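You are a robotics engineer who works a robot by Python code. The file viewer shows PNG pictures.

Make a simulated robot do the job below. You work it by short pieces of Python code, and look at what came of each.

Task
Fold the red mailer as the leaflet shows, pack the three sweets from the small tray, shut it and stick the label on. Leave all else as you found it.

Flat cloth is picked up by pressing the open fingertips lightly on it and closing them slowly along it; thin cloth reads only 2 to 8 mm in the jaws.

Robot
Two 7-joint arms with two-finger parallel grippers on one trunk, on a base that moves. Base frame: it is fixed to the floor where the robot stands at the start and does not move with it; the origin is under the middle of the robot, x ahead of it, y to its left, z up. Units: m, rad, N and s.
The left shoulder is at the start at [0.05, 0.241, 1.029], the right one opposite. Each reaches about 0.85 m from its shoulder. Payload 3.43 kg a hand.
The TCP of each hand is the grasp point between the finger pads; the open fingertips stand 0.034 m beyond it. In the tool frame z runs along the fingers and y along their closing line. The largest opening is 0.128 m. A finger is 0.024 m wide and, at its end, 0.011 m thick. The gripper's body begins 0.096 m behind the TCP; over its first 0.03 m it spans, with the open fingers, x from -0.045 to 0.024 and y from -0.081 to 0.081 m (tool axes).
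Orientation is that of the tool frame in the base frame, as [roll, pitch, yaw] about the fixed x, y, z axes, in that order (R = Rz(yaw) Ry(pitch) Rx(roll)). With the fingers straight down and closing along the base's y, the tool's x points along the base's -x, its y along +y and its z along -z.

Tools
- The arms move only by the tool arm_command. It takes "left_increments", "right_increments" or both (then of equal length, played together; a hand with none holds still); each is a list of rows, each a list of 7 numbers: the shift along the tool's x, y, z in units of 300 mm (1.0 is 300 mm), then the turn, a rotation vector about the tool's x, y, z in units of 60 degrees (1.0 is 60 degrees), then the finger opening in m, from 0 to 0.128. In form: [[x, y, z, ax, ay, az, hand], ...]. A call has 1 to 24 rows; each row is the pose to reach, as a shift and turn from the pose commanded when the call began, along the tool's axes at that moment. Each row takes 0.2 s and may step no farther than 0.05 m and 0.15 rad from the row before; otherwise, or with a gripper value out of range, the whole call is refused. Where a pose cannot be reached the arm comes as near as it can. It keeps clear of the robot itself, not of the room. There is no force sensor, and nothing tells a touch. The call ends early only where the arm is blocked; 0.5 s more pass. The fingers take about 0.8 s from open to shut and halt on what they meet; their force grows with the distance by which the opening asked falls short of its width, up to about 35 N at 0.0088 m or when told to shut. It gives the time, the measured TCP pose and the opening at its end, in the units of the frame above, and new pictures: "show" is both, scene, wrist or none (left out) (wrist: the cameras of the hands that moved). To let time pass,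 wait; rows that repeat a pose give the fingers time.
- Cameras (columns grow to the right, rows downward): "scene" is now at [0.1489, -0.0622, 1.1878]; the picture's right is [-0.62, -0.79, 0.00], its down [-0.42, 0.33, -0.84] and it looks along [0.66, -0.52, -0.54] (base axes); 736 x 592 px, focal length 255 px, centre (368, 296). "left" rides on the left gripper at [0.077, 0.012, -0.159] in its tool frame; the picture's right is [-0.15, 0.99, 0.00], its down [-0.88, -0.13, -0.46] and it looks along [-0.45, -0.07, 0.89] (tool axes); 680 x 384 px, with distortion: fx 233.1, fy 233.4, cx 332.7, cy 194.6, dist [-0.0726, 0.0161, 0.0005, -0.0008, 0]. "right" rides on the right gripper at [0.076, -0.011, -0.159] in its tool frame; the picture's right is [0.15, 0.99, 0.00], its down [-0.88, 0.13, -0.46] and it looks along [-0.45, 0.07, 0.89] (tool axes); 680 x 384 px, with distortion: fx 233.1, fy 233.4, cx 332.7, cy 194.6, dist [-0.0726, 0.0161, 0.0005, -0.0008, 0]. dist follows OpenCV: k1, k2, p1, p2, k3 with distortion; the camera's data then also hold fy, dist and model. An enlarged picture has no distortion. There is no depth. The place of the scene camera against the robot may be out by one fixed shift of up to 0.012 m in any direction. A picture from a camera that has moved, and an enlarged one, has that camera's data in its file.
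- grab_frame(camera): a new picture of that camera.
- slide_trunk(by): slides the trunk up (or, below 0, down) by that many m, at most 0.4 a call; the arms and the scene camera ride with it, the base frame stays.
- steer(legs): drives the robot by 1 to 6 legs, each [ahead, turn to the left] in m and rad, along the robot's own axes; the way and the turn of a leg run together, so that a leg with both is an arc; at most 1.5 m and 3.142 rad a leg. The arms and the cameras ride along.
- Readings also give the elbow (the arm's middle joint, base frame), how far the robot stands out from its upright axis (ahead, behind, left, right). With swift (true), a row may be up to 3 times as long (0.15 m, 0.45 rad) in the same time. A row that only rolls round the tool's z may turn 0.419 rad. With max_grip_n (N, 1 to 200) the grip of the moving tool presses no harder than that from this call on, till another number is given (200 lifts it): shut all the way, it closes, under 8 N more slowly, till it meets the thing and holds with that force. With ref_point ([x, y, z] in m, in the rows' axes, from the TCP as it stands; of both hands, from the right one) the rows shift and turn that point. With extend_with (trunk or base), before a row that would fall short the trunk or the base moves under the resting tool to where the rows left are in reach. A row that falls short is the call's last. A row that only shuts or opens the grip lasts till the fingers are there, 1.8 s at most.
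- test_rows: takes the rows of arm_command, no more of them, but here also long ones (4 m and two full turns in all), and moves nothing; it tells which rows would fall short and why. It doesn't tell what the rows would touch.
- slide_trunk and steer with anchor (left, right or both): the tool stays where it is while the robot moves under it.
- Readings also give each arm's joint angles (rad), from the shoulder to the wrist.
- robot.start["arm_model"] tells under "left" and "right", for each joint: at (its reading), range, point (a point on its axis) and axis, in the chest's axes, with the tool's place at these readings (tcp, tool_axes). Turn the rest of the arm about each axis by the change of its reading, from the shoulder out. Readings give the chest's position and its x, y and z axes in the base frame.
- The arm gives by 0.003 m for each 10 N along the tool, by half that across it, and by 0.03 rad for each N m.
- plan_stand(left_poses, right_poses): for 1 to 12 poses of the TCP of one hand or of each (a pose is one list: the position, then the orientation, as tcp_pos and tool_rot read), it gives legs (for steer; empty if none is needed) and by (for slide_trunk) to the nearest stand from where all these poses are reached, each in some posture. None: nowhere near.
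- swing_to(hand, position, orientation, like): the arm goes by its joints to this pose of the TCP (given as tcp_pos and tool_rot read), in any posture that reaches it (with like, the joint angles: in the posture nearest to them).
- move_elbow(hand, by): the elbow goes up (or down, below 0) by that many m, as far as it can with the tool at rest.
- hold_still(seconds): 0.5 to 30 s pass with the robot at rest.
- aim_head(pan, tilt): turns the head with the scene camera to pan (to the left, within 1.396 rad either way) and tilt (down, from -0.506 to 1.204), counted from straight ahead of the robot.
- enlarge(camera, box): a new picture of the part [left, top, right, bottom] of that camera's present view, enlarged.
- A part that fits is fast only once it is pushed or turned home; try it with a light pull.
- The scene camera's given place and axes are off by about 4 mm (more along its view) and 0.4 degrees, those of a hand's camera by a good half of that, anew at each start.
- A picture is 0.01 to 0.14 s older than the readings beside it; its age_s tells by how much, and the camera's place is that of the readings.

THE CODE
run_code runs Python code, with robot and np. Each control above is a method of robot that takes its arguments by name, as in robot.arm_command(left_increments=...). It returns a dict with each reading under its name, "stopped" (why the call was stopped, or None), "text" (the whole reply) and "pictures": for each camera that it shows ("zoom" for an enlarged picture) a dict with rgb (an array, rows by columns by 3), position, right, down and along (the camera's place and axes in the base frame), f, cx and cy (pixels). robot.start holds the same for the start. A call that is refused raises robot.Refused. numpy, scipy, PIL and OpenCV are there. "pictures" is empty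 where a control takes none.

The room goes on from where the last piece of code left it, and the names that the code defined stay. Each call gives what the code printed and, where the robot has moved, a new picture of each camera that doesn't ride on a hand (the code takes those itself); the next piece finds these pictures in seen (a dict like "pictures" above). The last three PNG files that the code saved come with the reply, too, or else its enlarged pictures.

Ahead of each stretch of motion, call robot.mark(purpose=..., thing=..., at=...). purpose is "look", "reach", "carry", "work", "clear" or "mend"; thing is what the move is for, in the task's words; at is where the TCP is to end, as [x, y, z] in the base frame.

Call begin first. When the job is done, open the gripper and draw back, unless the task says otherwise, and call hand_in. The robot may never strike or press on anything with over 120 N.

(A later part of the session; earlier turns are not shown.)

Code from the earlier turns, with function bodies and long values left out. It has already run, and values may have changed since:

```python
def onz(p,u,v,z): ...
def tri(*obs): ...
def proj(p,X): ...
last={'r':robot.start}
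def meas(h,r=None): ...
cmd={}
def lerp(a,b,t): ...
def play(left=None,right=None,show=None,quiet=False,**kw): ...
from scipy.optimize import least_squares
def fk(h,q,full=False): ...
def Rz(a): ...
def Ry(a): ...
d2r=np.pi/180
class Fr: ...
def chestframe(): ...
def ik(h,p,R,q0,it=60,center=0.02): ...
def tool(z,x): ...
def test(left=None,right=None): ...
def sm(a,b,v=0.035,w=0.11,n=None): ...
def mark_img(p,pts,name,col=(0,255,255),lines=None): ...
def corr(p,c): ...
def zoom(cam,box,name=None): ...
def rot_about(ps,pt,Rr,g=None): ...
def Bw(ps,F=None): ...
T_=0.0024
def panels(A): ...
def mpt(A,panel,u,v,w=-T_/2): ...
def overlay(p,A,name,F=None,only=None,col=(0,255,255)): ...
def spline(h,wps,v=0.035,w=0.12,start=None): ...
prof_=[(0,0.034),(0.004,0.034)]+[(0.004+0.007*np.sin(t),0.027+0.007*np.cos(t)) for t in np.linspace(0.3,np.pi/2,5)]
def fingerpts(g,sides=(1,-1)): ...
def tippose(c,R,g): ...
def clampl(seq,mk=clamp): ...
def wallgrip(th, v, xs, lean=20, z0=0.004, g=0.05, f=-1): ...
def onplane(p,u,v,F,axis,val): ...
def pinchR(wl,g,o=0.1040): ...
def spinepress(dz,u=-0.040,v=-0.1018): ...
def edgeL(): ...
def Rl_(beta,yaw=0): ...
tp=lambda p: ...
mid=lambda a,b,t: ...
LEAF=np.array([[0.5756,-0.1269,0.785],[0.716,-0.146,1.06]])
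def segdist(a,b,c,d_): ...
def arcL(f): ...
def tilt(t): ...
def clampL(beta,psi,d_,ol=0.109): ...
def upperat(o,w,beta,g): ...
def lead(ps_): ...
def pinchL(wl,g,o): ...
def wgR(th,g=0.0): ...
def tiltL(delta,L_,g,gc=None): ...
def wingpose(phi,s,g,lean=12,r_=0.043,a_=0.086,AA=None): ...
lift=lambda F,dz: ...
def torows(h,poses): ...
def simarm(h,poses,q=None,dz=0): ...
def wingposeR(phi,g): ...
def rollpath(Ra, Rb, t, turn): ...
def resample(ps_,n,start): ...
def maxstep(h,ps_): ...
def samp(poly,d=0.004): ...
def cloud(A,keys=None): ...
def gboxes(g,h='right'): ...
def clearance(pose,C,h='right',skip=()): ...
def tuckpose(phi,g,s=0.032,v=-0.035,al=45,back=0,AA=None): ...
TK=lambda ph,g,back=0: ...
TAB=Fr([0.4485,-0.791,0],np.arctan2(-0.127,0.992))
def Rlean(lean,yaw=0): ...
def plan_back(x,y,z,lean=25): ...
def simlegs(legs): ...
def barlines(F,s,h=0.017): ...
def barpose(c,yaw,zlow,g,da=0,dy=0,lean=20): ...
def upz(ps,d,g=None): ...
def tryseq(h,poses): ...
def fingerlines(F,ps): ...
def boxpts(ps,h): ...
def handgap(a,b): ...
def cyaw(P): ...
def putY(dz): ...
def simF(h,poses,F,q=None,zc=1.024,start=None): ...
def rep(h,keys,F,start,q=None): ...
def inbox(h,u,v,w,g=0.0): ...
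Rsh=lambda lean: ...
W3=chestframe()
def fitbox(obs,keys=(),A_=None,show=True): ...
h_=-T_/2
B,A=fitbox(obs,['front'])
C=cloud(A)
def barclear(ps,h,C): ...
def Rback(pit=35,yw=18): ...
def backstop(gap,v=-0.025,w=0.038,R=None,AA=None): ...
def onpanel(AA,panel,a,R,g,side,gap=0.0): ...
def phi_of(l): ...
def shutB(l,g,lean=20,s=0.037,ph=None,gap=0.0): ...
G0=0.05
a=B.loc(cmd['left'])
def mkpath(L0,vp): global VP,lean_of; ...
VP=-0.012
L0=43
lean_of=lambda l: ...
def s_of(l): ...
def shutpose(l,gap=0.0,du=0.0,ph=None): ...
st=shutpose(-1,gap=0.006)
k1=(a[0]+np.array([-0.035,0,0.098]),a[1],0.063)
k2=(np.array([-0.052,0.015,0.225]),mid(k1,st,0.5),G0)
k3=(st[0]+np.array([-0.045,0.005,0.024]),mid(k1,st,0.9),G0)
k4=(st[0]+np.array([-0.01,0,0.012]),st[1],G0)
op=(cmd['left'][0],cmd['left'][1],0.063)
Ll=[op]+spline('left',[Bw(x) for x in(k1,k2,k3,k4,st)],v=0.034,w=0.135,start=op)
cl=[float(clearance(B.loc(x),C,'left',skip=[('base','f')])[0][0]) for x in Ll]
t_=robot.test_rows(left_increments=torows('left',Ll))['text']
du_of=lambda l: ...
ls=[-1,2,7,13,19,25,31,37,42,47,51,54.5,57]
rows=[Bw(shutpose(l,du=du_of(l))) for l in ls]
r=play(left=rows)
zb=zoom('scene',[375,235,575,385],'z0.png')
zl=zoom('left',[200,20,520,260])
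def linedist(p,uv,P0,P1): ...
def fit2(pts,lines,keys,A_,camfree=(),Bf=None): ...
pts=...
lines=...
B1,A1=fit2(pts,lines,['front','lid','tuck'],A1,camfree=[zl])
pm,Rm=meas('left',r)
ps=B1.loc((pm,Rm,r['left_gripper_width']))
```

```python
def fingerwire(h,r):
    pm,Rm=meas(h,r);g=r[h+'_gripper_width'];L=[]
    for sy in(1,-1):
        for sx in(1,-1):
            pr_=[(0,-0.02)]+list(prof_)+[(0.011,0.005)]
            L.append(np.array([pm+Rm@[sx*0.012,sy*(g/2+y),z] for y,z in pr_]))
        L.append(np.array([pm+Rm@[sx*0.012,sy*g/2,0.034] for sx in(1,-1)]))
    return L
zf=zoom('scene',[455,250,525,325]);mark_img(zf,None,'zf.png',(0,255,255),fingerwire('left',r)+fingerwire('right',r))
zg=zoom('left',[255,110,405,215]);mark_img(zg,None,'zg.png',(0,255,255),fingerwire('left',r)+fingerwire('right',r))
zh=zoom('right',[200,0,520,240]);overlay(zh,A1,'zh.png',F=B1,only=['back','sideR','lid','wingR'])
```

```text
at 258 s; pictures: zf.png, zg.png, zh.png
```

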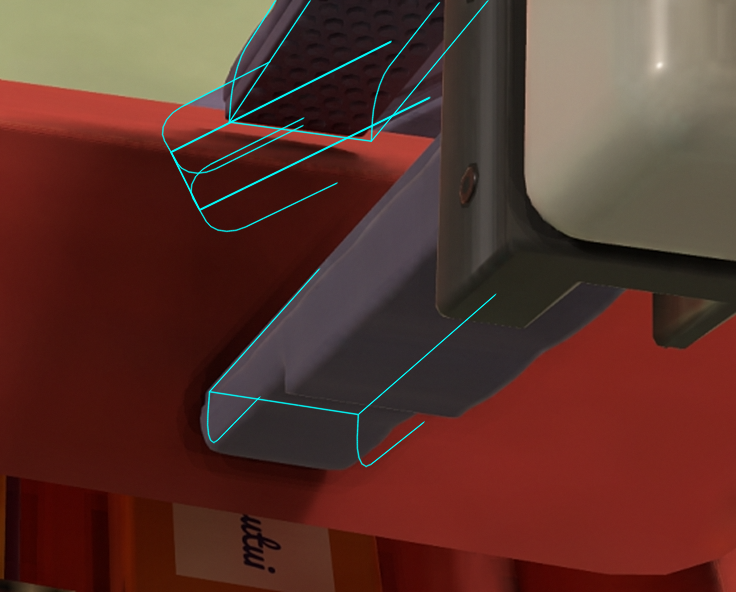

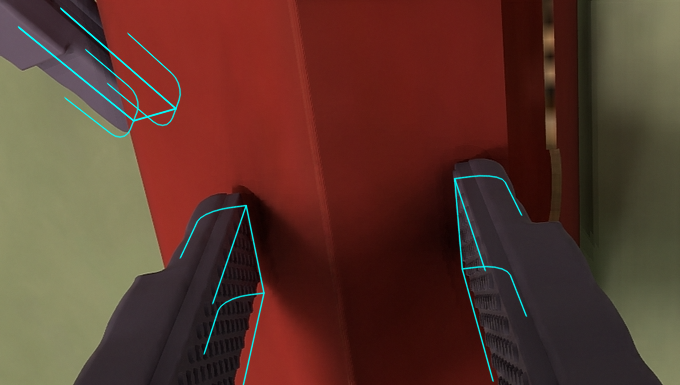

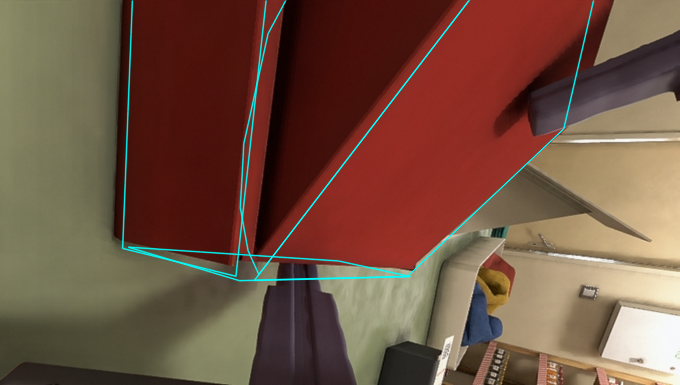

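```python
wt=mpt(A1,'tuck',0.335,0,-T_)[2];ww=mpt(A1,'front',-0.137,0,0)[2];print(wt,ww,B1.l(zg['position']).round(3))
for (a_,b_) in(((501,10),(543,10)),((506,140),(545,140))):
    p1=onplane(zg,*a_,B1,2,wt);p2=onplane(zg,*b_,B1,2,ww);print(p1.round(4),p2.round(4),((p1-p2)*1000).round(1))
print('model',mpt(A1,'tuck',0.335,0,-T_).round(4),mpt(A1,'front',-0.137,0,0).round(4))
print(B1.loc(cmd['left'])[0],B1.l(meas('left',r)[0]),B1.loc(cmd['right'])[0],backstop(0)[0])
```

```text
0.08897090727354645 0.06646824282558617 [-0.118 -0.089  0.3  ]
[-0.0676 -0.0572  0.089 ] [-0.0734 -0.0529  0.0665] [ 5.8 -4.3 22.5]
[-0.0671 -0.0249  0.089 ] [-0.0728 -0.0178  0.0665] [ 5.7 -7.1 22.5]
model [-0.065  0.     0.089] [-0.0717  0.      0.0665]
[-0.0461 -0.0124  0.153 ] [-0.0485 -0.011   0.1539] [ 0.0886 -0.0478  0.0548] [ 0.092  -0.0478  0.0548]
at 258 s; pictures: none, as the robot has not moved
```

```python
B=B1;A=dict(A1)
HG=mpt(A,'lid',0.138,0)-[0.001,0,0];p57=B.loc(cmd['left']);l57=A['lid']
def rig(l,du=0.0008):
    ps=rot_about(p57,HG,Ry(-(l-l57)*d2r));return (ps[0]+[du,0,0],ps[1],ps[2])
print(HG,rig(71.5)[0],rig(71.5)[1][:,2])
rows=[Bw(rig(l)) for l in(58.5,61.5,65,68.5,71.5)]
r=play(left=rows)
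A1=dict(A,lid=71.5)
zb=zoom('scene',[375,235,575,385],'z0.png')
zl=zoom('left',[200,20,520,260],'zl.png')
```

```text
[0.0707 0.     0.0675] [-0.0633 -0.0124  0.1202] [ 0.5958  0.0012 -0.8032]
t=259.3 stopped=None
 left p=[ 0.5366 -0.5408  0.9034] err=[0.0012 0.0002 0.0002] aerr=0.005 g=0.0501 q=[2.149, -0.215, -1.712, 1.792, -1.707, 1.346, 0.286]
 right p=[ 0.6689 -0.6224  0.8375] err=[ 0.     -0.0007 -0.0003] aerr=0.006 g=0.0002 q=[1.332, 0.955, -1.356, 1.279, 2.382, -1.388, 0.286]
at 259 s; pictures: scene, z0.png, zl.png
```

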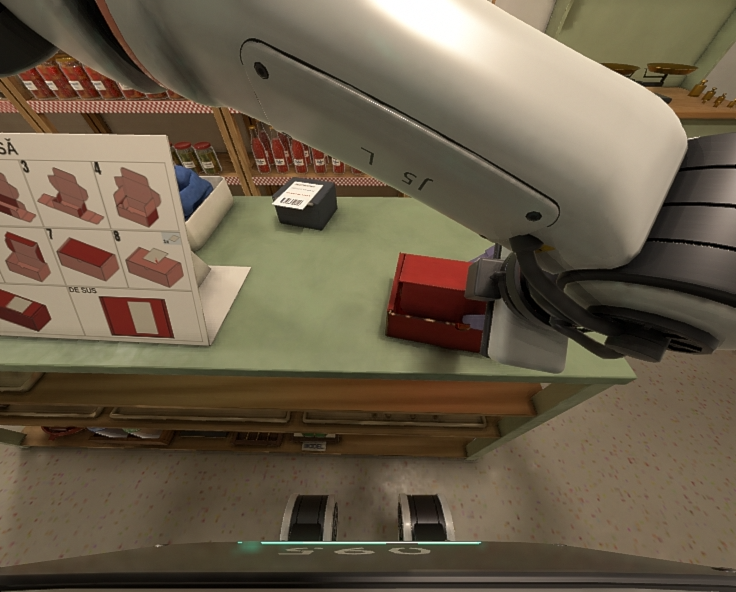

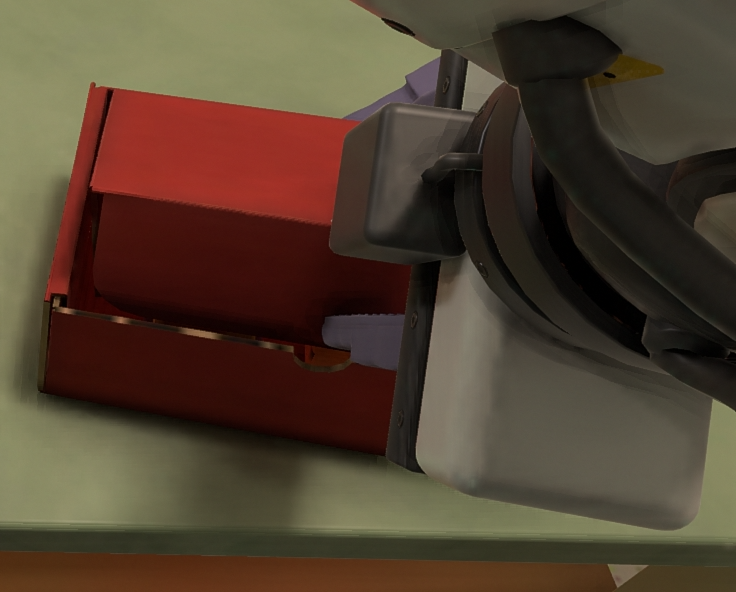

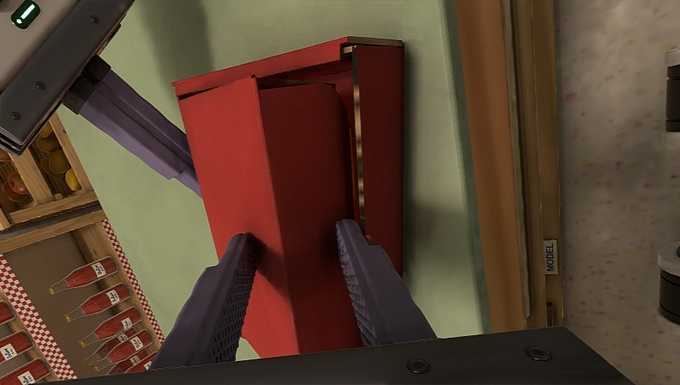

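```python
pts=[(zb,(53,309),'front',-.137,.1045,h_),(zb,(39,391),'base',-.070,.1084,-0.002),(zb,(98,87),'back',.138,.1045,h_),
(zb,(90,187),'lid',.2725,.0965,h_),(zl,(253,76),'lid',.2725,-.0965,h_),(zl,(353,46),'front',-.137,-.1045,h_),(zl,(178,97),'back',.138,-.0965,h_),(zl,(404,42),'base',-.070,-.1084,-0.002)]
lines=[(zb,(160,317),'tuck',.335,-T_),(zb,(300,341),'tuck',.335,-T_),(zb,(270,345),'front',-.137,h_),(zb,(380,454),'base',-.0705,-0.002),(zl,(347,130),'tuck',.335,-T_),(zl,(354,210),'tuck',.335,-T_),(zl,(359,130),'front',-.137,h_),(zl,(363,210),'front',-.137,h_),(zl,(262,130),'lid',.2725,h_)]
B1,A1=fit2(pts,lines,['front','lid','tuck','back'],A1,camfree=[zl])
print(((mpt(A1,'tuck',0.335,0,-T_)-mpt(A1,'front',-0.137,0,0))[[0,2]]*1000).round(1))
pm,Rm=meas('left',r);ps=B1.loc((pm,Rm,r['left_gripper_width']))
for pn,sd in(('tuck',1),('lid',-1)):
    M=panels(A1)[0][pn];Fp=ps[0]+fingerpts(ps[2],(sd,))@ps[1].T;q=(Fp-M[:3,3])@M[:3,:3];i=q[:,2].argmax();print(pn,'gap',round(-T_-q[i,2],4),'from crease',round(q[i,0]-0.2725,4),Fp[i].round(4),'lowest',Fp[Fp[:,2].argmin()].round(4))
```

```text
du,dv mm [ 0.8 -0.4] dyaw -0.21 {'front': 86.3, 'lid': 65.6, 'tuck': 107.6, 'back': 91.0} cam [-0.3  7.1] [ 0.  0. -2.  0.  1. -1.  2. -1.  1. -1.  1. -0.  3.  4. -2. -0.  1.  0.  1.  1.  0. -2. -1. -1.  1. -0.  4.]
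[ 9.5 -7.7]
tuck gap 0.0017 from crease 0.0431 [-0.0627 -0.0237  0.0782] lowest [-0.0699  0.0003  0.0744]
lid gap 0.0002 from crease -0.0352 [-0.0226  0.0004  0.1082] lowest [-0.0225 -0.0236  0.1082]
at 259 s; pictures: none, as the robot has not moved
```

```python
B=B1;A=dict(A1)
pc=B.loc(cmd['left']);tipA=pc[0]+pc[1]@[0,-G0/2,0.034];HG=mpt(A,'lid',0.138,0);print(tipA,HG)
lean0=np.degrees(np.arctan2(pc[1][0,2],-pc[1][2,2]));print(lean0)
def press(dl,lean,g):
    t=HG+Ry(-dl*d2r)@(tipA-HG);R=Ry(-(lean-lean0)*d2r)@pc[1];return (t-R@[0,-g/2,0.034],R,g)
sched=[(1,31,0.056),(3,24.5,0.060),(6,18.5,0.064),(10,14,0.068),(14,12,0.068),(18,12,0.068),(21.5,12,0.068),(23.7,12,0.068),(24.8,12,0.068)]
for dl,ln,g in sched:
    ps=press(dl,ln,g);AA=dict(A,lid=A['lid']+dl,front=85,tuck=98-dl*0.55);CC=cloud(AA,['front','tuck','lid'])
    print(dl,round(np.degrees(np.arctan2(ps[1][0,2],-ps[1][2,2])),1),(ps[0]+ps[1]@[0,-g/2,0.034]).round(4),(ps[0]+ps[1]@[0,g/2,0.034]).round(4),clearance(ps,CC,'left'),handgap(Bw(ps),cmd['right'])[0])
rows=[Bw(press(*x)) for x in sched];print(maxstep('left',rows));test(left=rows)
```

```text
[-0.0237 -0.012   0.1078] [0.0681 0.     0.0675]
36.566306636687266
1 31.0 [-0.0244 -0.012   0.1062] [-0.0724 -0.0124  0.0773] [(np.float64(-0.5), 'lid', 'f-1'), (np.float64(3.7), 'tuck', 'f+1'), (np.float64(6.8), 'front', 'f+1')] 100.3
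3 24.5 [-0.0257 -0.012   0.1029] [-0.0803 -0.0124  0.078 ] [(np.float64(-0.5), 'lid', 'f-1'), (np.float64(11.6), 'front', 'f+1'), (np.float64(11.6), 'tuck', 'f+1')] 99.2
6 18.5 [-0.0275 -0.012   0.098 ] [-0.0881 -0.0124  0.0777] [(np.float64(-0.5), 'lid', 'f-1'), (np.float64(16.0), 'front', 'f+1'), (np.float64(19.3), 'tuck', 'f+1')] 98.4
10 14.0 [-0.0293 -0.012   0.0912] [-0.0953 -0.0124  0.0748] [(np.float64(-0.5), 'lid', 'f-1'), (np.float64(20.6), 'front', 'f+1'), (np.float64(26.2), 'tuck', 'f+1')] 97.1
14 12.0 [-0.0308 -0.012   0.0844] [-0.0973 -0.0124  0.0702] [(np.float64(-0.5), 'lid', 'f-1'), (np.float64(21.2), 'front', 'f+1'), (np.float64(28.0), 'tuck', 'f+1')] 95.4
18 12.0 [-0.0317 -0.012   0.0774] [-0.0982 -0.0124  0.0633] [(np.float64(-0.5), 'lid', 'f-1'), (np.float64(21.9), 'front', 'f+1'), (np.float64(28.7), 'tuck', 'f+1')] 93.5
21.5 12.0 [-0.0321 -0.012   0.0713] [-0.0986 -0.0124  0.0572] [(np.float64(-0.6), 'lid', 'f-1'), (np.float64(22.9), 'front', 'f+1'), (np.float64(29.5), 'tuck', 'f+1')] 91.9
23.7 12.0 [-0.0322 -0.012   0.0675] [-0.0987 -0.0124  0.0533] [(np.float64(-0.6), 'lid', 'f-1'), (np.float64(23.3), 'front', 'f+1'), (np.float64(29.8), 'tuck', 'f+1')] 90.9
24.8 12.0 [-0.0322 -0.012   0.0656] [-0.0987 -0.0124  0.0514] [(np.float64(-0.6), 'lid', 'f-1'), (np.float64(23.4), 'front', 'f+1'), (np.float64(30.0), 'tuck', 'f+1')] 90.4
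(np.float64(0.006998162236705801), 0.1134464013796315)
left every row is in reach
at 259 s; pictures: scene
```

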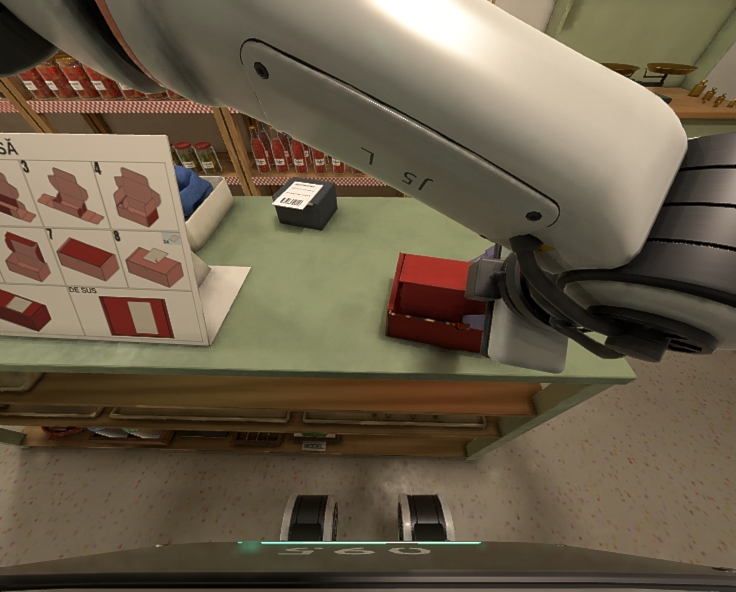

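```python
sched[0]=(1.4,31,0.056)
rows=[Bw(press(*x)) for x in sched]
r=play(left=rows[:5])
zb=zoom('scene',[375,235,575,385],'z0.png')
zl=zoom('left',[200,20,520,260],'zl.png')
```

```text
t=260.6 stopped=None
 left p=[ 0.5302 -0.539   0.8933] err=[ 0.0015 -0.0001 -0.0003] aerr=0.010 g=0.0680 q=[1.991, -0.197, -1.628, 1.497, -1.365, 1.445, -0.091]
 right p=[ 0.6687 -0.622   0.8371] err=[-0.0002 -0.0003 -0.0007] aerr=0.004 g=0.0002 q=[1.332, 0.955, -1.358, 1.279, 2.382, -1.389, 0.286]
at 261 s; pictures: scene, z0.png, zl.png
```

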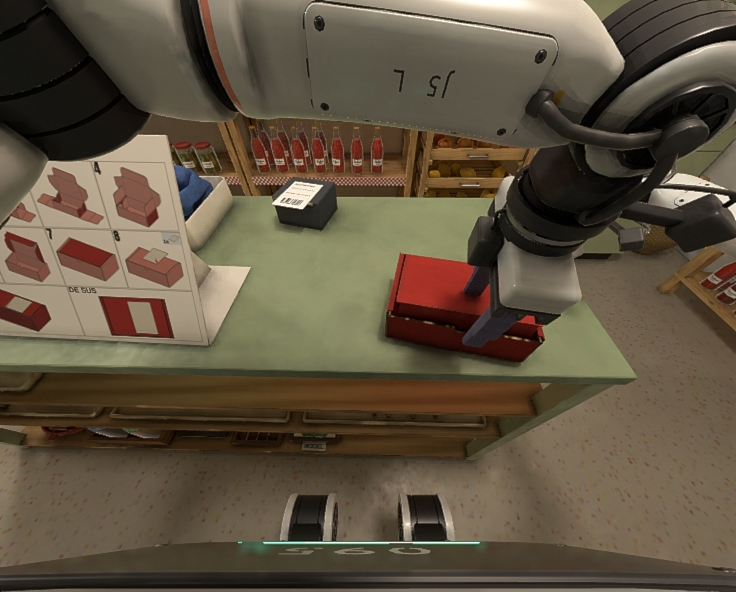

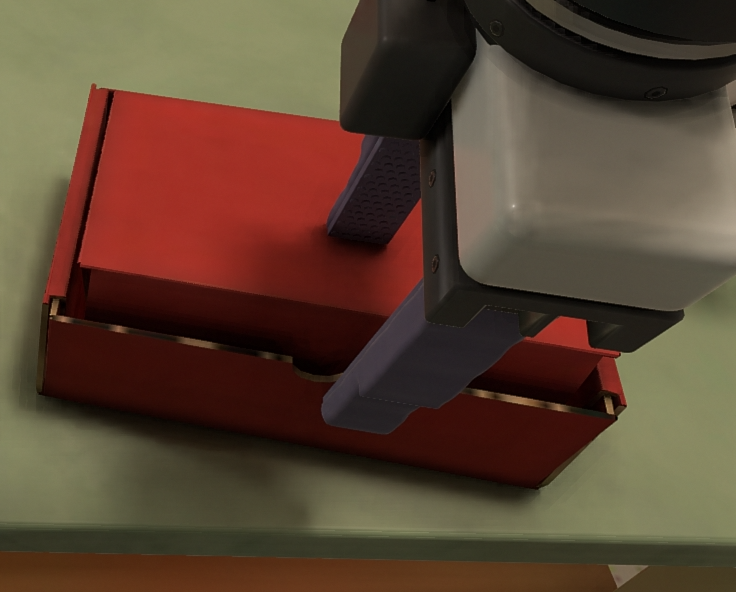

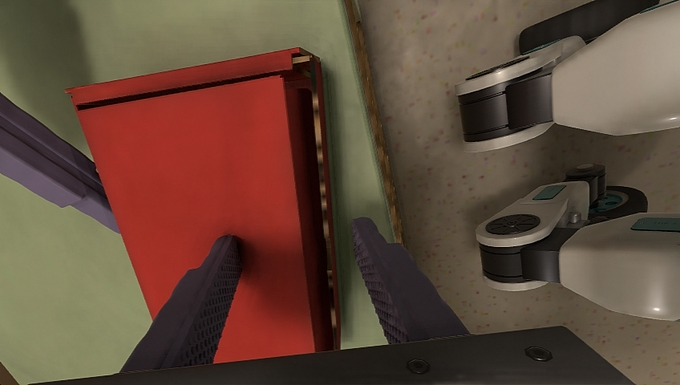

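```python
r=play(left=rows[5:])
zb=zoom('scene',[375,235,575,385],'z0.png')
zl=zoom('left',[200,20,520,260],'zl.png')
zr=zoom('right',[180,0,520,240],'zr.png')
print(B.l(meas('left',r)[0]+meas('left',r)[1]@[0,-0.034,0.034]))
```

```text
t=261.6 stopped=None
 left p=[ 0.5294 -0.5371  0.875 ] err=[0.0021 0.0013 0.0003] aerr=0.004 g=0.0679 q=[1.965, -0.204, -1.656, 1.511, -1.386, 1.421, -0.075]
 right p=[ 0.6686 -0.622   0.8373] err=[-0.0003 -0.0003 -0.0005] aerr=0.004 g=0.0002 q=[1.332, 0.953, -1.358, 1.279, 2.384, -1.391, 0.286]
[-0.0306 -0.01    0.0659]
at 262 s; pictures: scene, z0.png, zl.png, zr.png
```

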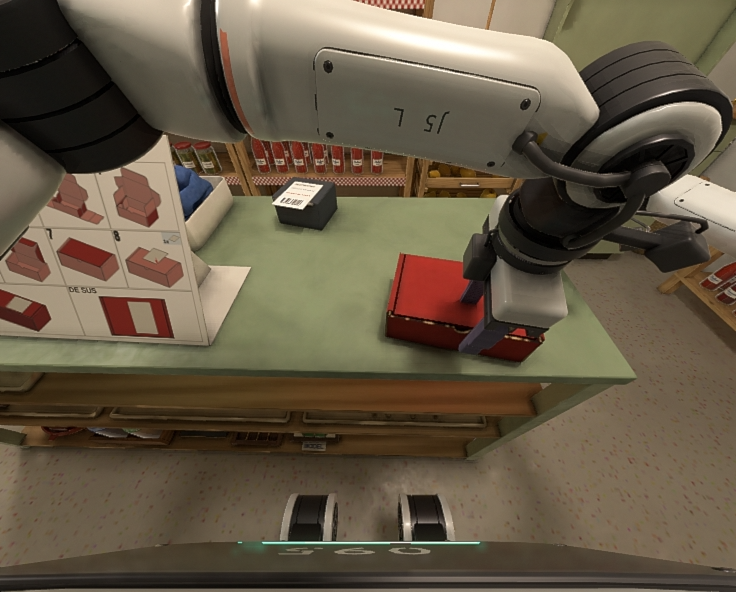

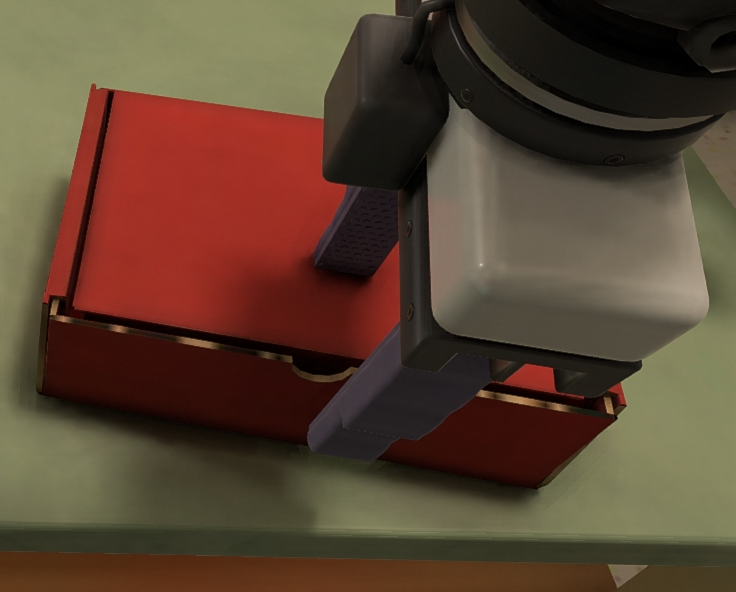

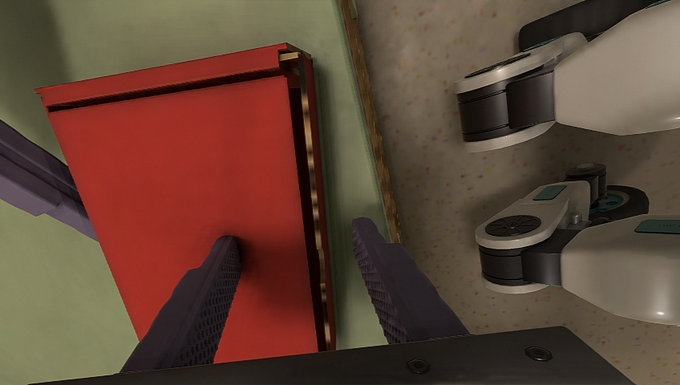

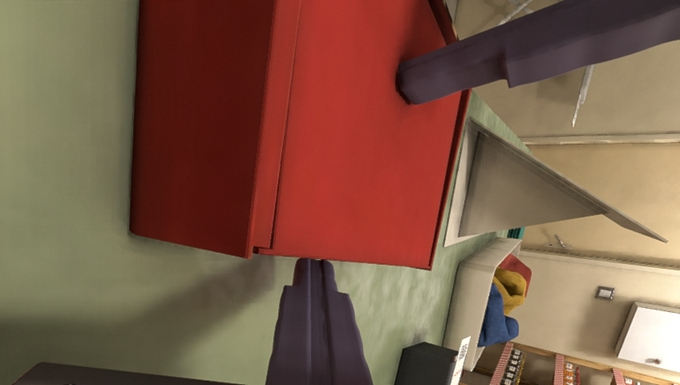

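```python
pts=[(zb,(50,317),'front',-.137,.1045,h_),(zb,(617,418),'front',-.137,-.1045,h_),(zb,(39,393),'base',-.070,.1084,-0.002),(zb,(540,488),'base',-.070,-.1084,-0.002),(zb,(98,88),'back',.138,.1045,h_),
(zb,(73,306),'lid',.2725,.0965,h_),(zl,(286,77),'lid',.2725,-.0965,h_),(zl,(301,55),'front',-.137,-.1045,h_),(zl,(50,112),'back',.138,-.0965,h_)]
lines=[(zb,(270,357),'front',-.137,h_),(zl,(308,150),'front',-.137,h_),(zl,(322,280),'front',-.137,h_),(zl,(295,150),'lid',.2725,h_),(zl,(309,280),'lid',.2725,h_)]
B1,A1=fit2(pts,lines,['front','lid','back'],dict(A,lid=91,tuck=86),camfree=[zl])
print(mpt(A1,'lid',0.2725,0,-T_).round(4),mpt(A1,'front',-0.137,0,0).round(4))
pc=B1.loc(cmd['left']);print(pc[0]+pc[1]@[0,-0.034,0.034],pc[0]+pc[1]@[0,0.034,0.034])
```

```text
du,dv mm [-1.6 -0.7] dyaw -0.46 {'front': 83.6, 'lid': 88.7, 'back': 92.6} cam [-1.8  4.4] [ 2.  0. -3.  0. -1. -1. -1.  1.  3.  1.  2.  1. -1.  0. -1. -1.  2.  2. -0.  1.  0. -1. -0. -1.  2.]
[-0.0683  0.      0.0655] [-0.0757  0.      0.0662]
[-0.0305 -0.0116  0.0656] [-0.097  -0.0125  0.0514]
at 262 s; pictures: none, as the robot has not moved
```

```python
B=B1;A=dict(A1)
pc=B.loc(cmd['left'])
k=[(pc[0]+np.array(d),pc[1],pc[2]) for d in([0.001,0,0.004],[0.011,0,0.005],[0.020,0,0.005],[0.025,0,0.005],[0.0275,0,0.005])]
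robot.mark(purpose='work',thing='front wall of the mailer',at=B.w(k[-1][0]).tolist())
r=play(left=[Bw(x) for x in k])
zb=zoom('scene',[375,235,575,385],'z0.png')
zl=zoom('left',[200,20,520,260],'zl.png')
```

```text
t=263.1 stopped=None
 left p=[ 0.5528 -0.5459  0.8787] err=[-0.0006  0.0013 -0.001 ] aerr=0.008 g=0.0687 q=[1.948, -0.222, -1.66, 1.4, -1.379, 1.438, -0.171]
 right p=[ 0.6697 -0.6227  0.8375] err=[ 0.0008 -0.001  -0.0003] aerr=0.005 g=0.0002 q=[1.332, 0.955, -1.356, 1.279, 2.382, -1.388, 0.286]
at 263 s; pictures: scene, z0.png, zl.png
```

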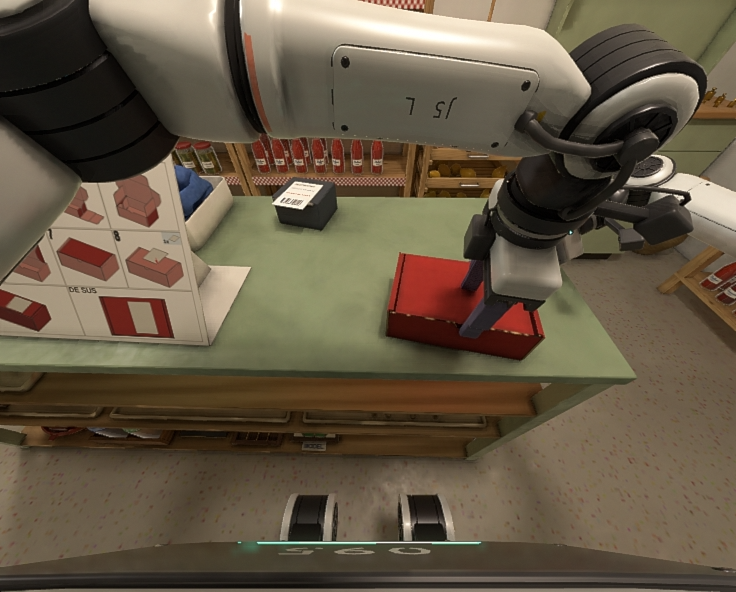

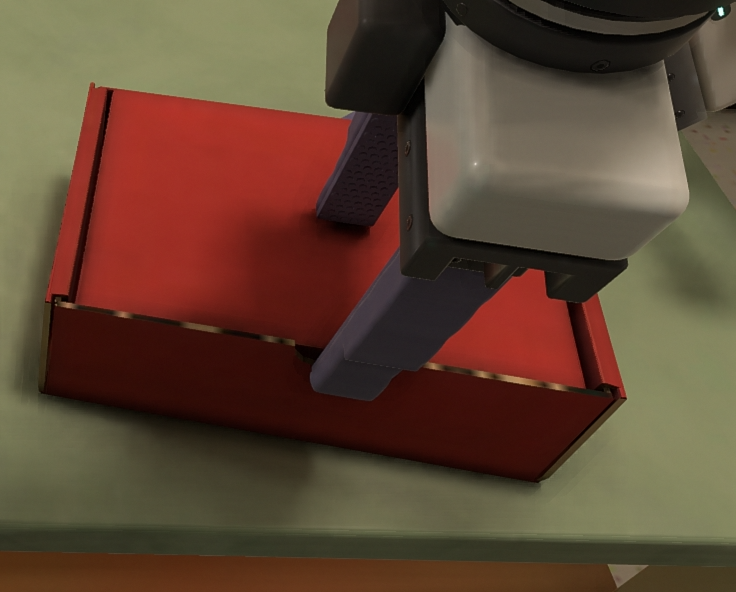

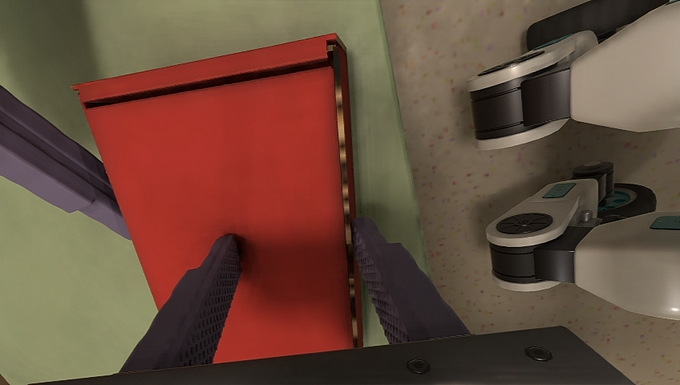

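```python
zlab=zoom('scene',[258,165,348,235],'zlab.png')
zr=zoom('right',[360,195,440,260],'zr.png')
print(TAB.l(zr['position']),TAB.l(zlab['position']))
```

```text
[0.1366 0.0579 0.9322] [-0.1618  0.4007  1.152 ]
at 263 s; pictures: zlab.png, zr.png
```

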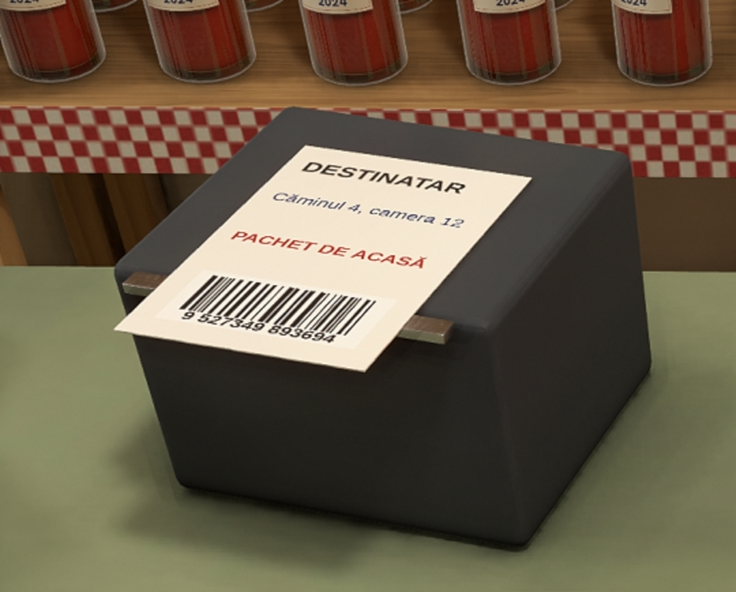

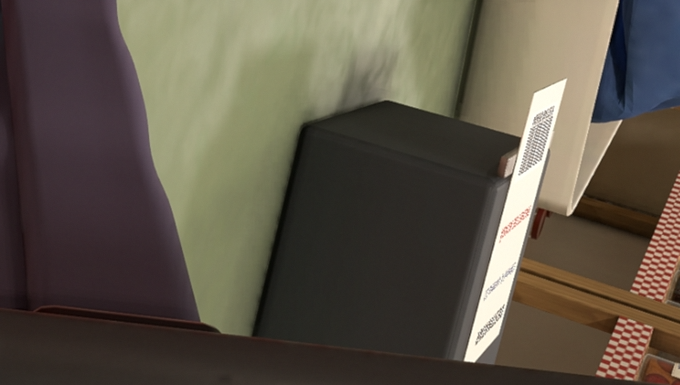

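```python
for n,a_,b_ in(('near-right',(365,372),(534,94)),('near-left',(114,330),(567,79)),('disp bottom FR',(526,548),(303,124)),('disp bottom FL',(181,488),(388,100)),('bar right',(447,344),(501,160))):
    X,e=tri((zlab,*a_),(zr,*b_));print(n,TAB.l(X).round(4),e)
for z_ in(0.856,0.86,0.864):
    P=np.array([TAB.l(onz(zlab,*uv,z_)) for uv in((305,145),(532,177),(365,372),(114,330))])
    e1=(P[0]-P[3]+P[1]-P[2])/2;e2=(P[0]-P[1]+P[3]-P[2])/2
    print(z_,P[:,:2].round(4).tolist(),np.linalg.norm(e1).round(4),np.linalg.norm(e2).round(4),np.degrees(np.arctan2(e1[1],e1[0])).round(1),np.degrees(np.arctan2(e2[1],e2[0])).round(1),np.linalg.norm(P[0]-P[1]).round(4),np.linalg.norm(P[2]-P[3]).round(4))
print([TAB.l(onz(zlab,*uv,0.7805)).round(4) for uv in((181,488),(526,548),(652,373))])
```

```text
near-right [0.3436 0.5574 0.8559] [0.0001, 0.0001]
near-left [0.3637 0.6305 0.856 ] [0.0, 0.0]
disp bottom FR [0.3688 0.528  0.7824] [0.0008, 0.0008]
disp bottom FL [0.3993 0.6404 0.783 ] [0.0002, 0.0002]
bar right [0.3647 0.5395 0.8524] [0.0002, 0.0002]
0.856 [[0.4744, 0.6014], [0.4546, 0.5282], [0.3433, 0.5573], [0.3636, 0.6305]] 0.1148 0.0759 -14.7 74.7 0.0758 0.0759
0.86 [[0.4658, 0.5987], [0.4463, 0.5265], [0.3365, 0.5552], [0.3565, 0.6274]] 0.1133 0.0749 -14.7 74.7 0.0748 0.0749
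0.864 [[0.4572, 0.596], [0.438, 0.5247], [0.3296, 0.5531], [0.3494, 0.6243]] 0.1117 0.0738 -14.7 74.7 0.0738 0.0739
[array([0.4027, 0.6419, 0.7805]), array([0.3729, 0.5288, 0.7805]), array([0.4733, 0.5008, 0.7805])]
at 263 s; pictures: none, as the robot has not moved
```

```python
A.update(front=90,back=92,lid=88,tuck=88)
LF=Fr(TAB.w([0.3535,0.594,0.856]),TAB.yaw-14.7*d2r)   # origin: middle of the label's near edge
def Rside(pit,yw=0): return Rz(yw*d2r)@tool([0,np.cos(pit*d2r),-np.sin(pit*d2r)],[-1,0,0])
def labgrip(g,back=0,pit=11,a=0.005,ov=0.014,dz=0):
    R=Rside(pit);tip=np.array([a,-0.038+ov-back,-0.5*ov*np.tan(pit*d2r)+dz]);return tippose(tip,R,g)
def boxcloud(lo,hi,d=0.005):
    g=np.mgrid[lo[0]:hi[0]+1e-6:d,lo[1]:hi[1]+1e-6:d,lo[2]:hi[2]+1e-6:d].reshape(3,-1).T
    m=((g-lo<d/2)|(np.array(hi)-g<d)).any(1);return g[m]
DISP={'disp':LF.w(boxcloud([0.035,-0.06,-0.075],[0.14,0.06,0.0])),'bar':LF.w(boxcloud([0.025,-0.051,-0.004],[0.035,0.051,0.0],0.002))}
tb=np.mgrid[0:0.54:0.01,0:0.7:0.01].reshape(2,-1).T
ENV=dict(DISP,table=TAB.w(np.c_[tb,np.full(len(tb),0.7793)]),box=B.w(np.vstack(list(cloud(A).values()))))
def armclear(o,pts):
    best=9
    for q,e,el,wr in o:
        P=np.linspace(el,wr,14);d=np.linalg.norm(P[:,None]-pts[None,::7],axis=2).min(1)-np.r_[np.full(13,0.048),0.066];best=min(best,d.min())
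    return round(float(best)*1000,1)
for pit in(9,11,13):
    ps=LF.pose(*labgrip(0.02,pit=pit));print(pit,TAB.l(ps[0]).round(3),clearance(ps,ENV,'right'))
c0=B.loc(cmd['right'])
w1=Bw((c0[0]+np.array([0.035,-0.005,0.02]),c0[1],0.0))
pre=LF.pose(*labgrip(0.026,back=0.034,pit=12))
w2=lerp(w1,pre,0.5);w2=(w2[0]+np.array([0,0,0.02]),w2[1],0.026)
Rr=spline('right',[w1,w2,pre],v=0.032,w=0.1)
for x in Rr: print(TAB.l(x[0]).round(3),clearance(x,ENV,'right')[:2])
full=Rr+[LF.pose(*labgrip(0.02,pit=12)),LF.pose(*labgrip(0,pit=12,dz=0.03))]
o=simarm('right',full);print(o[-2][0].round(2),max(x[1] for x in o),TAB.l(o[-2][2]).round(3),TAB.l(o[-2][3]).round(3),'arm-box',armclear(o,ENV['box']))
pc=B.loc(cmd['left'])
l1=Bw((pc[0]+np.array([-0.010,0,0.006]),pc[1],pc[2]));l2=Bw((pc[0]+np.array([-0.02,0.03,0.045]),pc[1],0.05))
l3=(W3.w([0.35,0.15,0.94]),cmd['left'][1],0.0)
Ll=spline('left',[l1,l2,l3],v=0.036,w=0.1)
Rr_=[cmd['right']]*2+Rr;n=max(len(Ll),len(Rr_));Ll2=Ll+[Ll[-1]]*(n-len(Ll));Rr2=Rr_+[Rr_[-1]]*(n-len(Rr_))
print(n,robot.test_rows(left_increments=torows('left',Ll2+[Ll2[-1]]*2),right_increments=torows('right',Rr2+full[-2:]))['text'])
print([handgap(a_,b_)[0] for a_,b_ in zip(Ll2,Rr2)])
ol=simarm('left',Ll);print(ol[-1][0].round(2),min(min(segdist(x[2],x[3],*LEAF),segdist(x[3],p[0],*LEAF)) for x,p in zip(ol,Ll)))
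```

```text
9 [0.344 0.537 0.86 ] [(np.float64(7.3), 'bar', 'f-1'), (np.float64(9.7), 'box', 'cam'), (np.float64(14.7), 'table', 'body')]
11 [0.344 0.537 0.861] [(np.float64(7.1), 'bar', 'f-1'), (np.float64(15.4), 'box', 'cam'), (np.float64(16.8), 'disp', 'f-1')]
13 [0.344 0.537 0.862] [(np.float64(7.0), 'bar', 'f-1'), (np.float64(16.8), 'disp', 'f-1'), (np.float64(22.6), 'box', 'cam')]
[0.212 0.19  0.847] [(np.float64(16.5), 'box', 'f-1'), (np.float64(36.4), 'table', 'f-1')]
[0.233 0.193 0.859] [(np.float64(37.0), 'box', 'f-1'), (np.float64(48.2), 'table', 'f-1')]
[0.243 0.222 0.863] [(np.float64(41.5), 'box', 'f-1'), (np.float64(51.0), 'table', 'f-1')]
[0.252 0.251 0.867] [(np.float64(46.0), 'box', 'f-1'), (np.float64(53.9), 'table', 'f-1')]
[0.262 0.281 0.871] [(np.float64(50.4), 'box', 'f-1'), (np.float64(56.7), 'table', 'f-1')]
[0.272 0.31  0.875] [(np.float64(52.4), 'box', 'f-1'), (np.float64(59.6), 'table', 'f-1')]
[0.281 0.34  0.879] [(np.float64(57.6), 'box', 'body2'), (np.float64(61.7), 'table', 'body')]
[0.291 0.369 0.877] [(np.float64(51.9), 'box', 'cam'), (np.float64(55.7), 'table', 'body')]
[0.301 0.398 0.874] [(np.float64(41.7), 'box', 'cam'), (np.float64(48.5), 'table', 'body')]
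[0.31  0.428 0.87 ] [(np.float64(31.5), 'box', 'cam'), (np.float64(41.1), 'table', 'body')]
[0.32  0.457 0.867] [(np.float64(21.4), 'box', 'cam'), (np.float64(33.7), 'table', 'body')]
[0.329 0.487 0.864] [(np.float64(12.8), 'box', 'cam'), (np.float64(25.7), 'disp', 'f+1')]
[0.335 0.504 0.862] [(np.float64(10.9), 'box', 'cam'), (np.float64(13.2), 'bar', 'f+1')]
[ 1.24  0.11 -1.22  0.76  2.41 -0.71  0.19] 9.621706366315417e-16 [0.031 0.154 0.93 ] [0.285 0.314 0.911] arm-box 17.7
15 every row is in reach
[np.float64(82.6), np.float64(107.4), np.float64(138.0), np.float64(171.2), np.float64(184.5), np.float64(198.8), np.float64(213.9), np.float64(229.5), np.float64(245.7), np.float64(262.9), np.float64(271.9), np.float64(260.7), np.float64(243.7), np.float64(223.0), np.float64(211.5)]
[ 2.04  0.81 -1.51  2.24 -1.27  1.61 -0.33] 0.1410411014572826
at 263 s; pictures: scene
```

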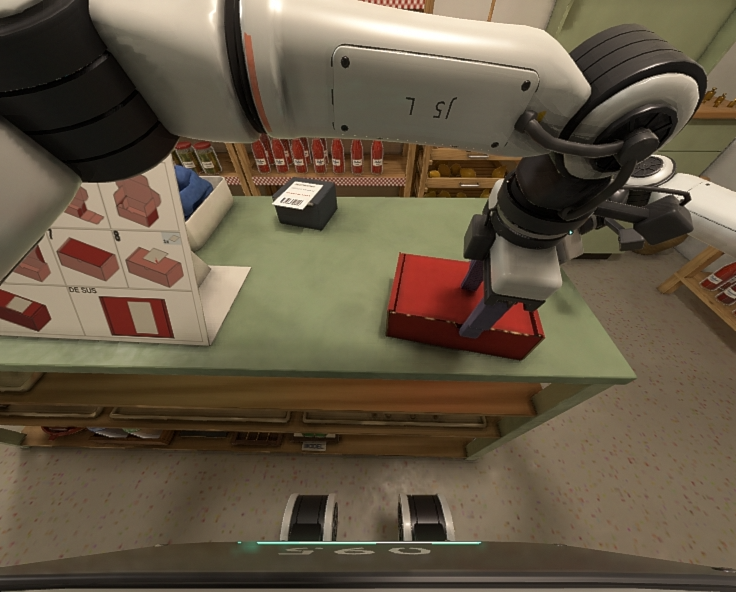

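```python
print(robot.start['arm_model']['right']['range'])
def swivel(h,ps,q0,dzs=0):
    F=chestframe();zc=last['r']['chest position'][2]+dzs;p,R,_=F.loc(ps);out=[]
    for d in np.arange(-0.4,0.81,0.2):
        q=q0.copy();q[0]+=d*0.4;q[2]-=d;q[4]+=d*0.7
        q,e=ik(h,p-[0,0,zc],R,q,it=60);pts=fk(h,q,True)[2]+[0,0,zc];o=(q,e,F.w(pts[3]),F.w(pts[5]))
        print('  ',q.round(2),round(e,4),TAB.l(o[2]).round(3),armclear([o],ENV['box']))
for pit in(12,16):
    print(pit);swivel('right',LF.pose(*labgrip(0.02,pit=pit)),o[-2][0])
    print('pre');swivel('right',LF.pose(*labgrip(0.02,pit=pit,back=0.034)),o[-2][0])
```

```text
[[-1.15192, 2.96706], [-0.40143, 2.56563], [-2.56563, 2.56563], [0.03491, 2.51327], [-2.86234, 2.86234], [-2.00713, 2.00713], [-3.00197, 3.00197]]
12
   [ 1.14  0.06 -0.94  0.76  2.07 -0.79  0.29] 0.0 [0.023 0.167 0.907] 9.1
   [ 1.19  0.09 -1.08  0.76  2.24 -0.75  0.25] 0.0 [0.027 0.16  0.919] 15.4
   [ 1.24  0.11 -1.22  0.76  2.41 -0.71  0.19] 0.0 [0.031 0.154 0.93 ] 20.0
   [ 1.26  0.12 -1.3   0.76  2.51 -0.69  0.16] 0.0 [0.033 0.152 0.937] 22.7
   [ 1.26  0.12 -1.3   0.76  2.51 -0.69  0.16] 0.0 [0.033 0.152 0.937] 22.7
   [ 1.26  0.12 -1.3   0.76  2.51 -0.69  0.16] 0.0 [0.033 0.152 0.937] 22.7
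   [ 1.26  0.12 -1.3   0.76  2.51 -0.69  0.16] 0.0 [0.033 0.152 0.937] 22.7
pre
   [ 1.1   0.18 -0.95  0.91  2.07 -0.79  0.34] 0.0 [0.017 0.131 0.897] 0.6
   [ 1.16  0.21 -1.09  0.91  2.23 -0.74  0.29] 0.0 [0.021 0.122 0.911] 11.5
   [ 1.21  0.23 -1.23  0.91  2.4  -0.69  0.23] 0.0 [0.026 0.116 0.925] 17.6
   [ 1.25  0.24 -1.31  0.91  2.51 -0.67  0.18] 0.0 [0.028 0.113 0.933] 21.0
   [ 1.25  0.24 -1.31  0.91  2.51 -0.67  0.18] 0.0 [0.028 0.113 0.933] 21.0
   [ 1.25  0.24 -1.31  0.91  2.51 -0.67  0.18] 0.0 [0.028 0.113 0.933] 21.0
   [ 1.25  0.24 -1.31  0.91  2.51 -0.67  0.18] 0.0 [0.028 0.113 0.933] 21.0
16
   [ 1.19  0.07 -1.01  0.77  2.03 -0.79  0.39] 0.0 [0.028 0.165 0.921] 22.0
   [ 1.24  0.1  -1.15  0.77  2.2  -0.75  0.34] 0.0 [0.032 0.158 0.933] 31.7
   [ 1.29  0.11 -1.29  0.77  2.37 -0.7   0.29] 0.0 [0.036 0.153 0.945] 36.6
   [ 1.33  0.12 -1.4   0.77  2.51 -0.68  0.24] 0.0 [0.038 0.151 0.955] 40.5
   [ 1.33  0.12 -1.4   0.77  2.51 -0.68  0.24] 0.0 [0.038 0.151 0.955] 40.5
   [ 1.33  0.12 -1.4   0.77  2.51 -0.68  0.24] 0.0 [0.038 0.151 0.955] 40.5
   [ 1.33  0.12 -1.4   0.77  2.51 -0.68  0.24] 0.0 [0.038 0.151 0.955] 40.5
pre
   [ 1.15  0.19 -1.01  0.92  2.03 -0.79  0.44] 0.0 [0.022 0.128 0.911] 15.0
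   [ 1.21  0.22 -1.16  0.92  2.19 -0.74  0.39] 0.0 [0.027 0.12  0.926] 27.3
   [ 1.27  0.24 -1.3   0.92  2.37 -0.69  0.32] 0.0 [0.031 0.115 0.941] 34.9
   [ 1.32  0.25 -1.41  0.92  2.51 -0.66  0.26] 0.0 [0.033 0.112 0.953] 39.7
   [ 1.32  0.25 -1.41  0.92  2.51 -0.66  0.26] 0.0 [0.033 0.112 0.953] 39.7
   [ 1.32  0.25 -1.41  0.92  2.51 -0.66  0.26] 0.0 [0.033 0.112 0.953] 39.7
   [ 1.32  0.25 -1.41  0.92  2.51 -0.66  0.26] 0.0 [0.033 0.112 0.953] 39.7
at 263 s; pictures: none, as the robot has not moved
```

```python
pre=LF.pose(*labgrip(0.026,back=0.028,pit=16))
w2=lerp(w1,pre,0.55);w2=(w2[0]+np.array([0,0,0.015]),mid(w1,pre,0.4),0.026)
Rr=spline('right',[w1,w2,pre],v=0.032,w=0.1)
print(min(clearance(x,ENV,'right')[0] for x in Rr[1:]))
Rr_=[cmd['right']]+Rr;n=max(len(Ll),len(Rr_));Ll2=Ll+[Ll[-1]]*(n-len(Ll));Rr2=Rr_+[Rr_[-1]]*(n-len(Rr_))
t_=robot.test_rows(left_increments=torows('left',Ll2),right_increments=torows('right',Rr2))['text'];print(t_)
o=simarm('right',Rr);print('arm-box',armclear(o,ENV['box']))
if 'short' not in t_:
    robot.mark(purpose='reach',thing='label',at=LF.pose(*labgrip(0.02,pit=15))[0].tolist())
    r=play(left=Ll,right=Rr_)
    print(TAB.l(r['right_elbow']))
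    zlab=zoom('scene',[258,165,378,255],'zlab.png')
    zr=zoom('right',[220,100,460,250],'zr.png')
```

```text
(np.float64(12.0), 'bar', 'f+1')
every row is in reach
arm-box 34.4
t=266.4 stopped=None
 left p=[ 0.5483 -0.2381  0.9404] err=[0.0004 0.0009 0.0004] aerr=0.004 g=0.0019 q=[2.066, 0.82, -1.539, 2.236, -1.262, 1.599, -0.342]
 right p=[ 0.8477 -0.3289  0.8645] err=[ 0.0002 -0.0018  0.0011] aerr=0.002 g=0.0259 q=[1.279, 0.218, -1.29, 0.897, 2.356, -0.696, 0.33]
[0.032  0.1202 0.9407]
at 266 s; pictures: scene, zlab.png, zr.png
```

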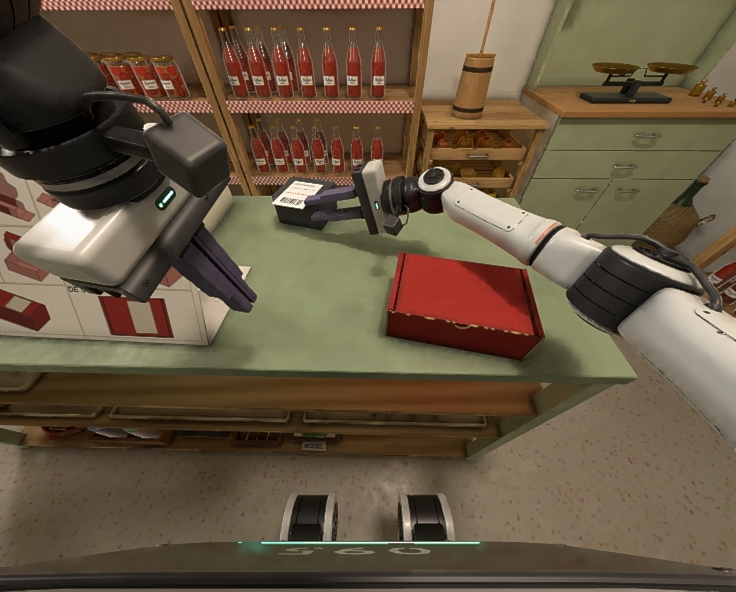

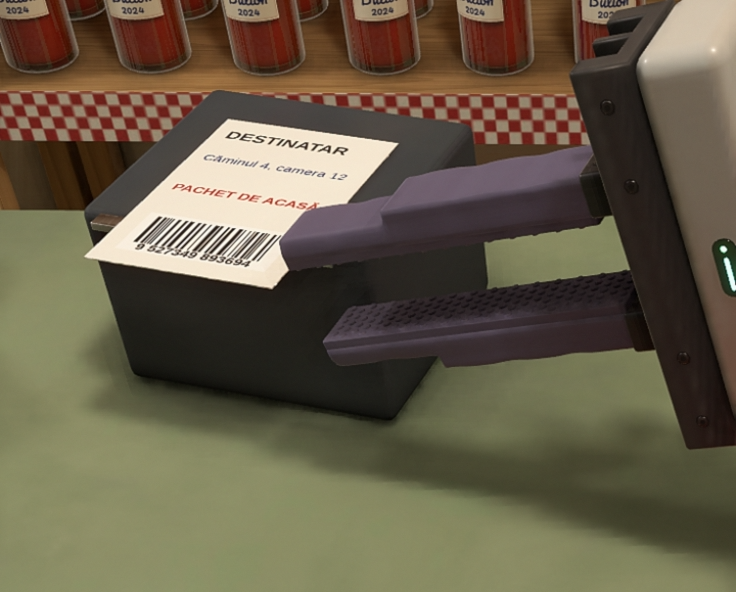

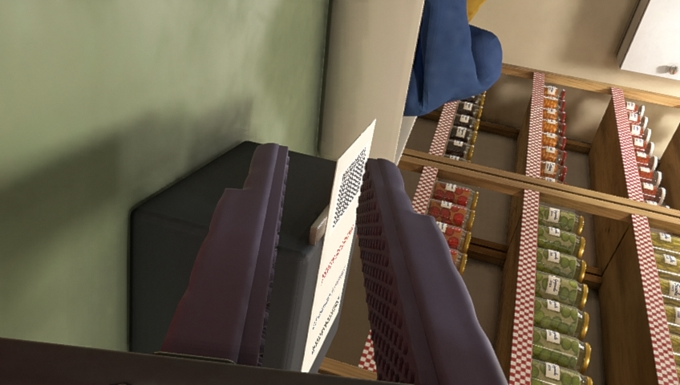

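```python
for n,a_,b_ in(('near-right',(274,289),(337,163)),('near-left',(84,257),(375,119)),('upper tip near corner',(286,268),(367,159)),('lower tip near corner',(323,341),(288,147))):
    X,e=tri((zlab,*a_),(zr,*b_));print(n,LF.l(X).round(4),e)
pm,Rm=meas('right',r);print([LF.l(pm+Rm@[0.012,s*0.013,0.034]).round(4) for s in(1,-1)])
zb=zoom('scene',[375,235,575,385],'z0.png')
```

```text
near-right [ 0.0008 -0.0379 -0.0002] [0.0005, 0.0005]
near-left [ 0.0009  0.0382 -0.0001] [0.0001, 0.0001]
upper tip near corner [-0.0066 -0.0488  0.0129] [0.0001, 0.0001]
lower tip near corner [-0.0073 -0.0581 -0.0135] [0.0001, 0.0001]
[array([-0.0061, -0.05  ,  0.0116]), array([-0.0062, -0.0572, -0.0134])]
at 266 s; pictures: z0.png
```

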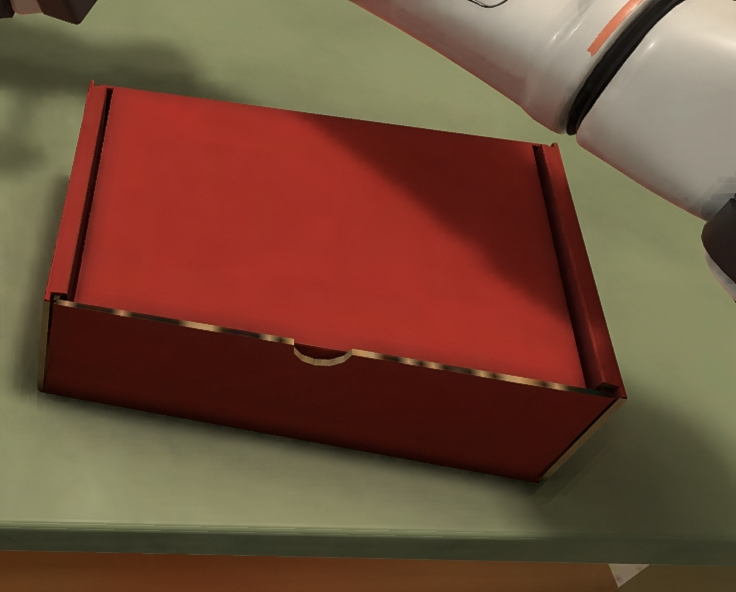

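```python
gl=LF.pose(*labgrip(0.014,pit=13,a=0.0055,ov=0.015))
rows=sm(cmd['right'],gl,n=3)+[(gl[0],gl[1],0.0)]
r=play(right=rows,max_grip_n=20)
zlab=zoom('scene',[258,165,378,255],'zlab.png')
zr=zoom('right',[220,100,460,250],'zr.png')
pm,Rm=meas('right',r);print(LF.l(pm+Rm@[0,0,0.034]))
```

```text
t=268.6 stopped=None
 left p=[ 0.5478 -0.2382  0.9408] err=[-0.0001  0.0008  0.0008] aerr=0.005 g=0.0000 q=[2.066, 0.82, -1.539, 2.234, -1.262, 1.599, -0.342]
 right p=[ 0.8587 -0.299   0.8657] err=[0.0001 0.0018 0.0038] aerr=0.009 g=0.0008 q=[1.246, 0.101, -1.21, 0.757, 2.379, -0.714, 0.223]
[ 0.0048 -0.0212  0.0023]
at 269 s; pictures: scene, zlab.png, zr.png
```

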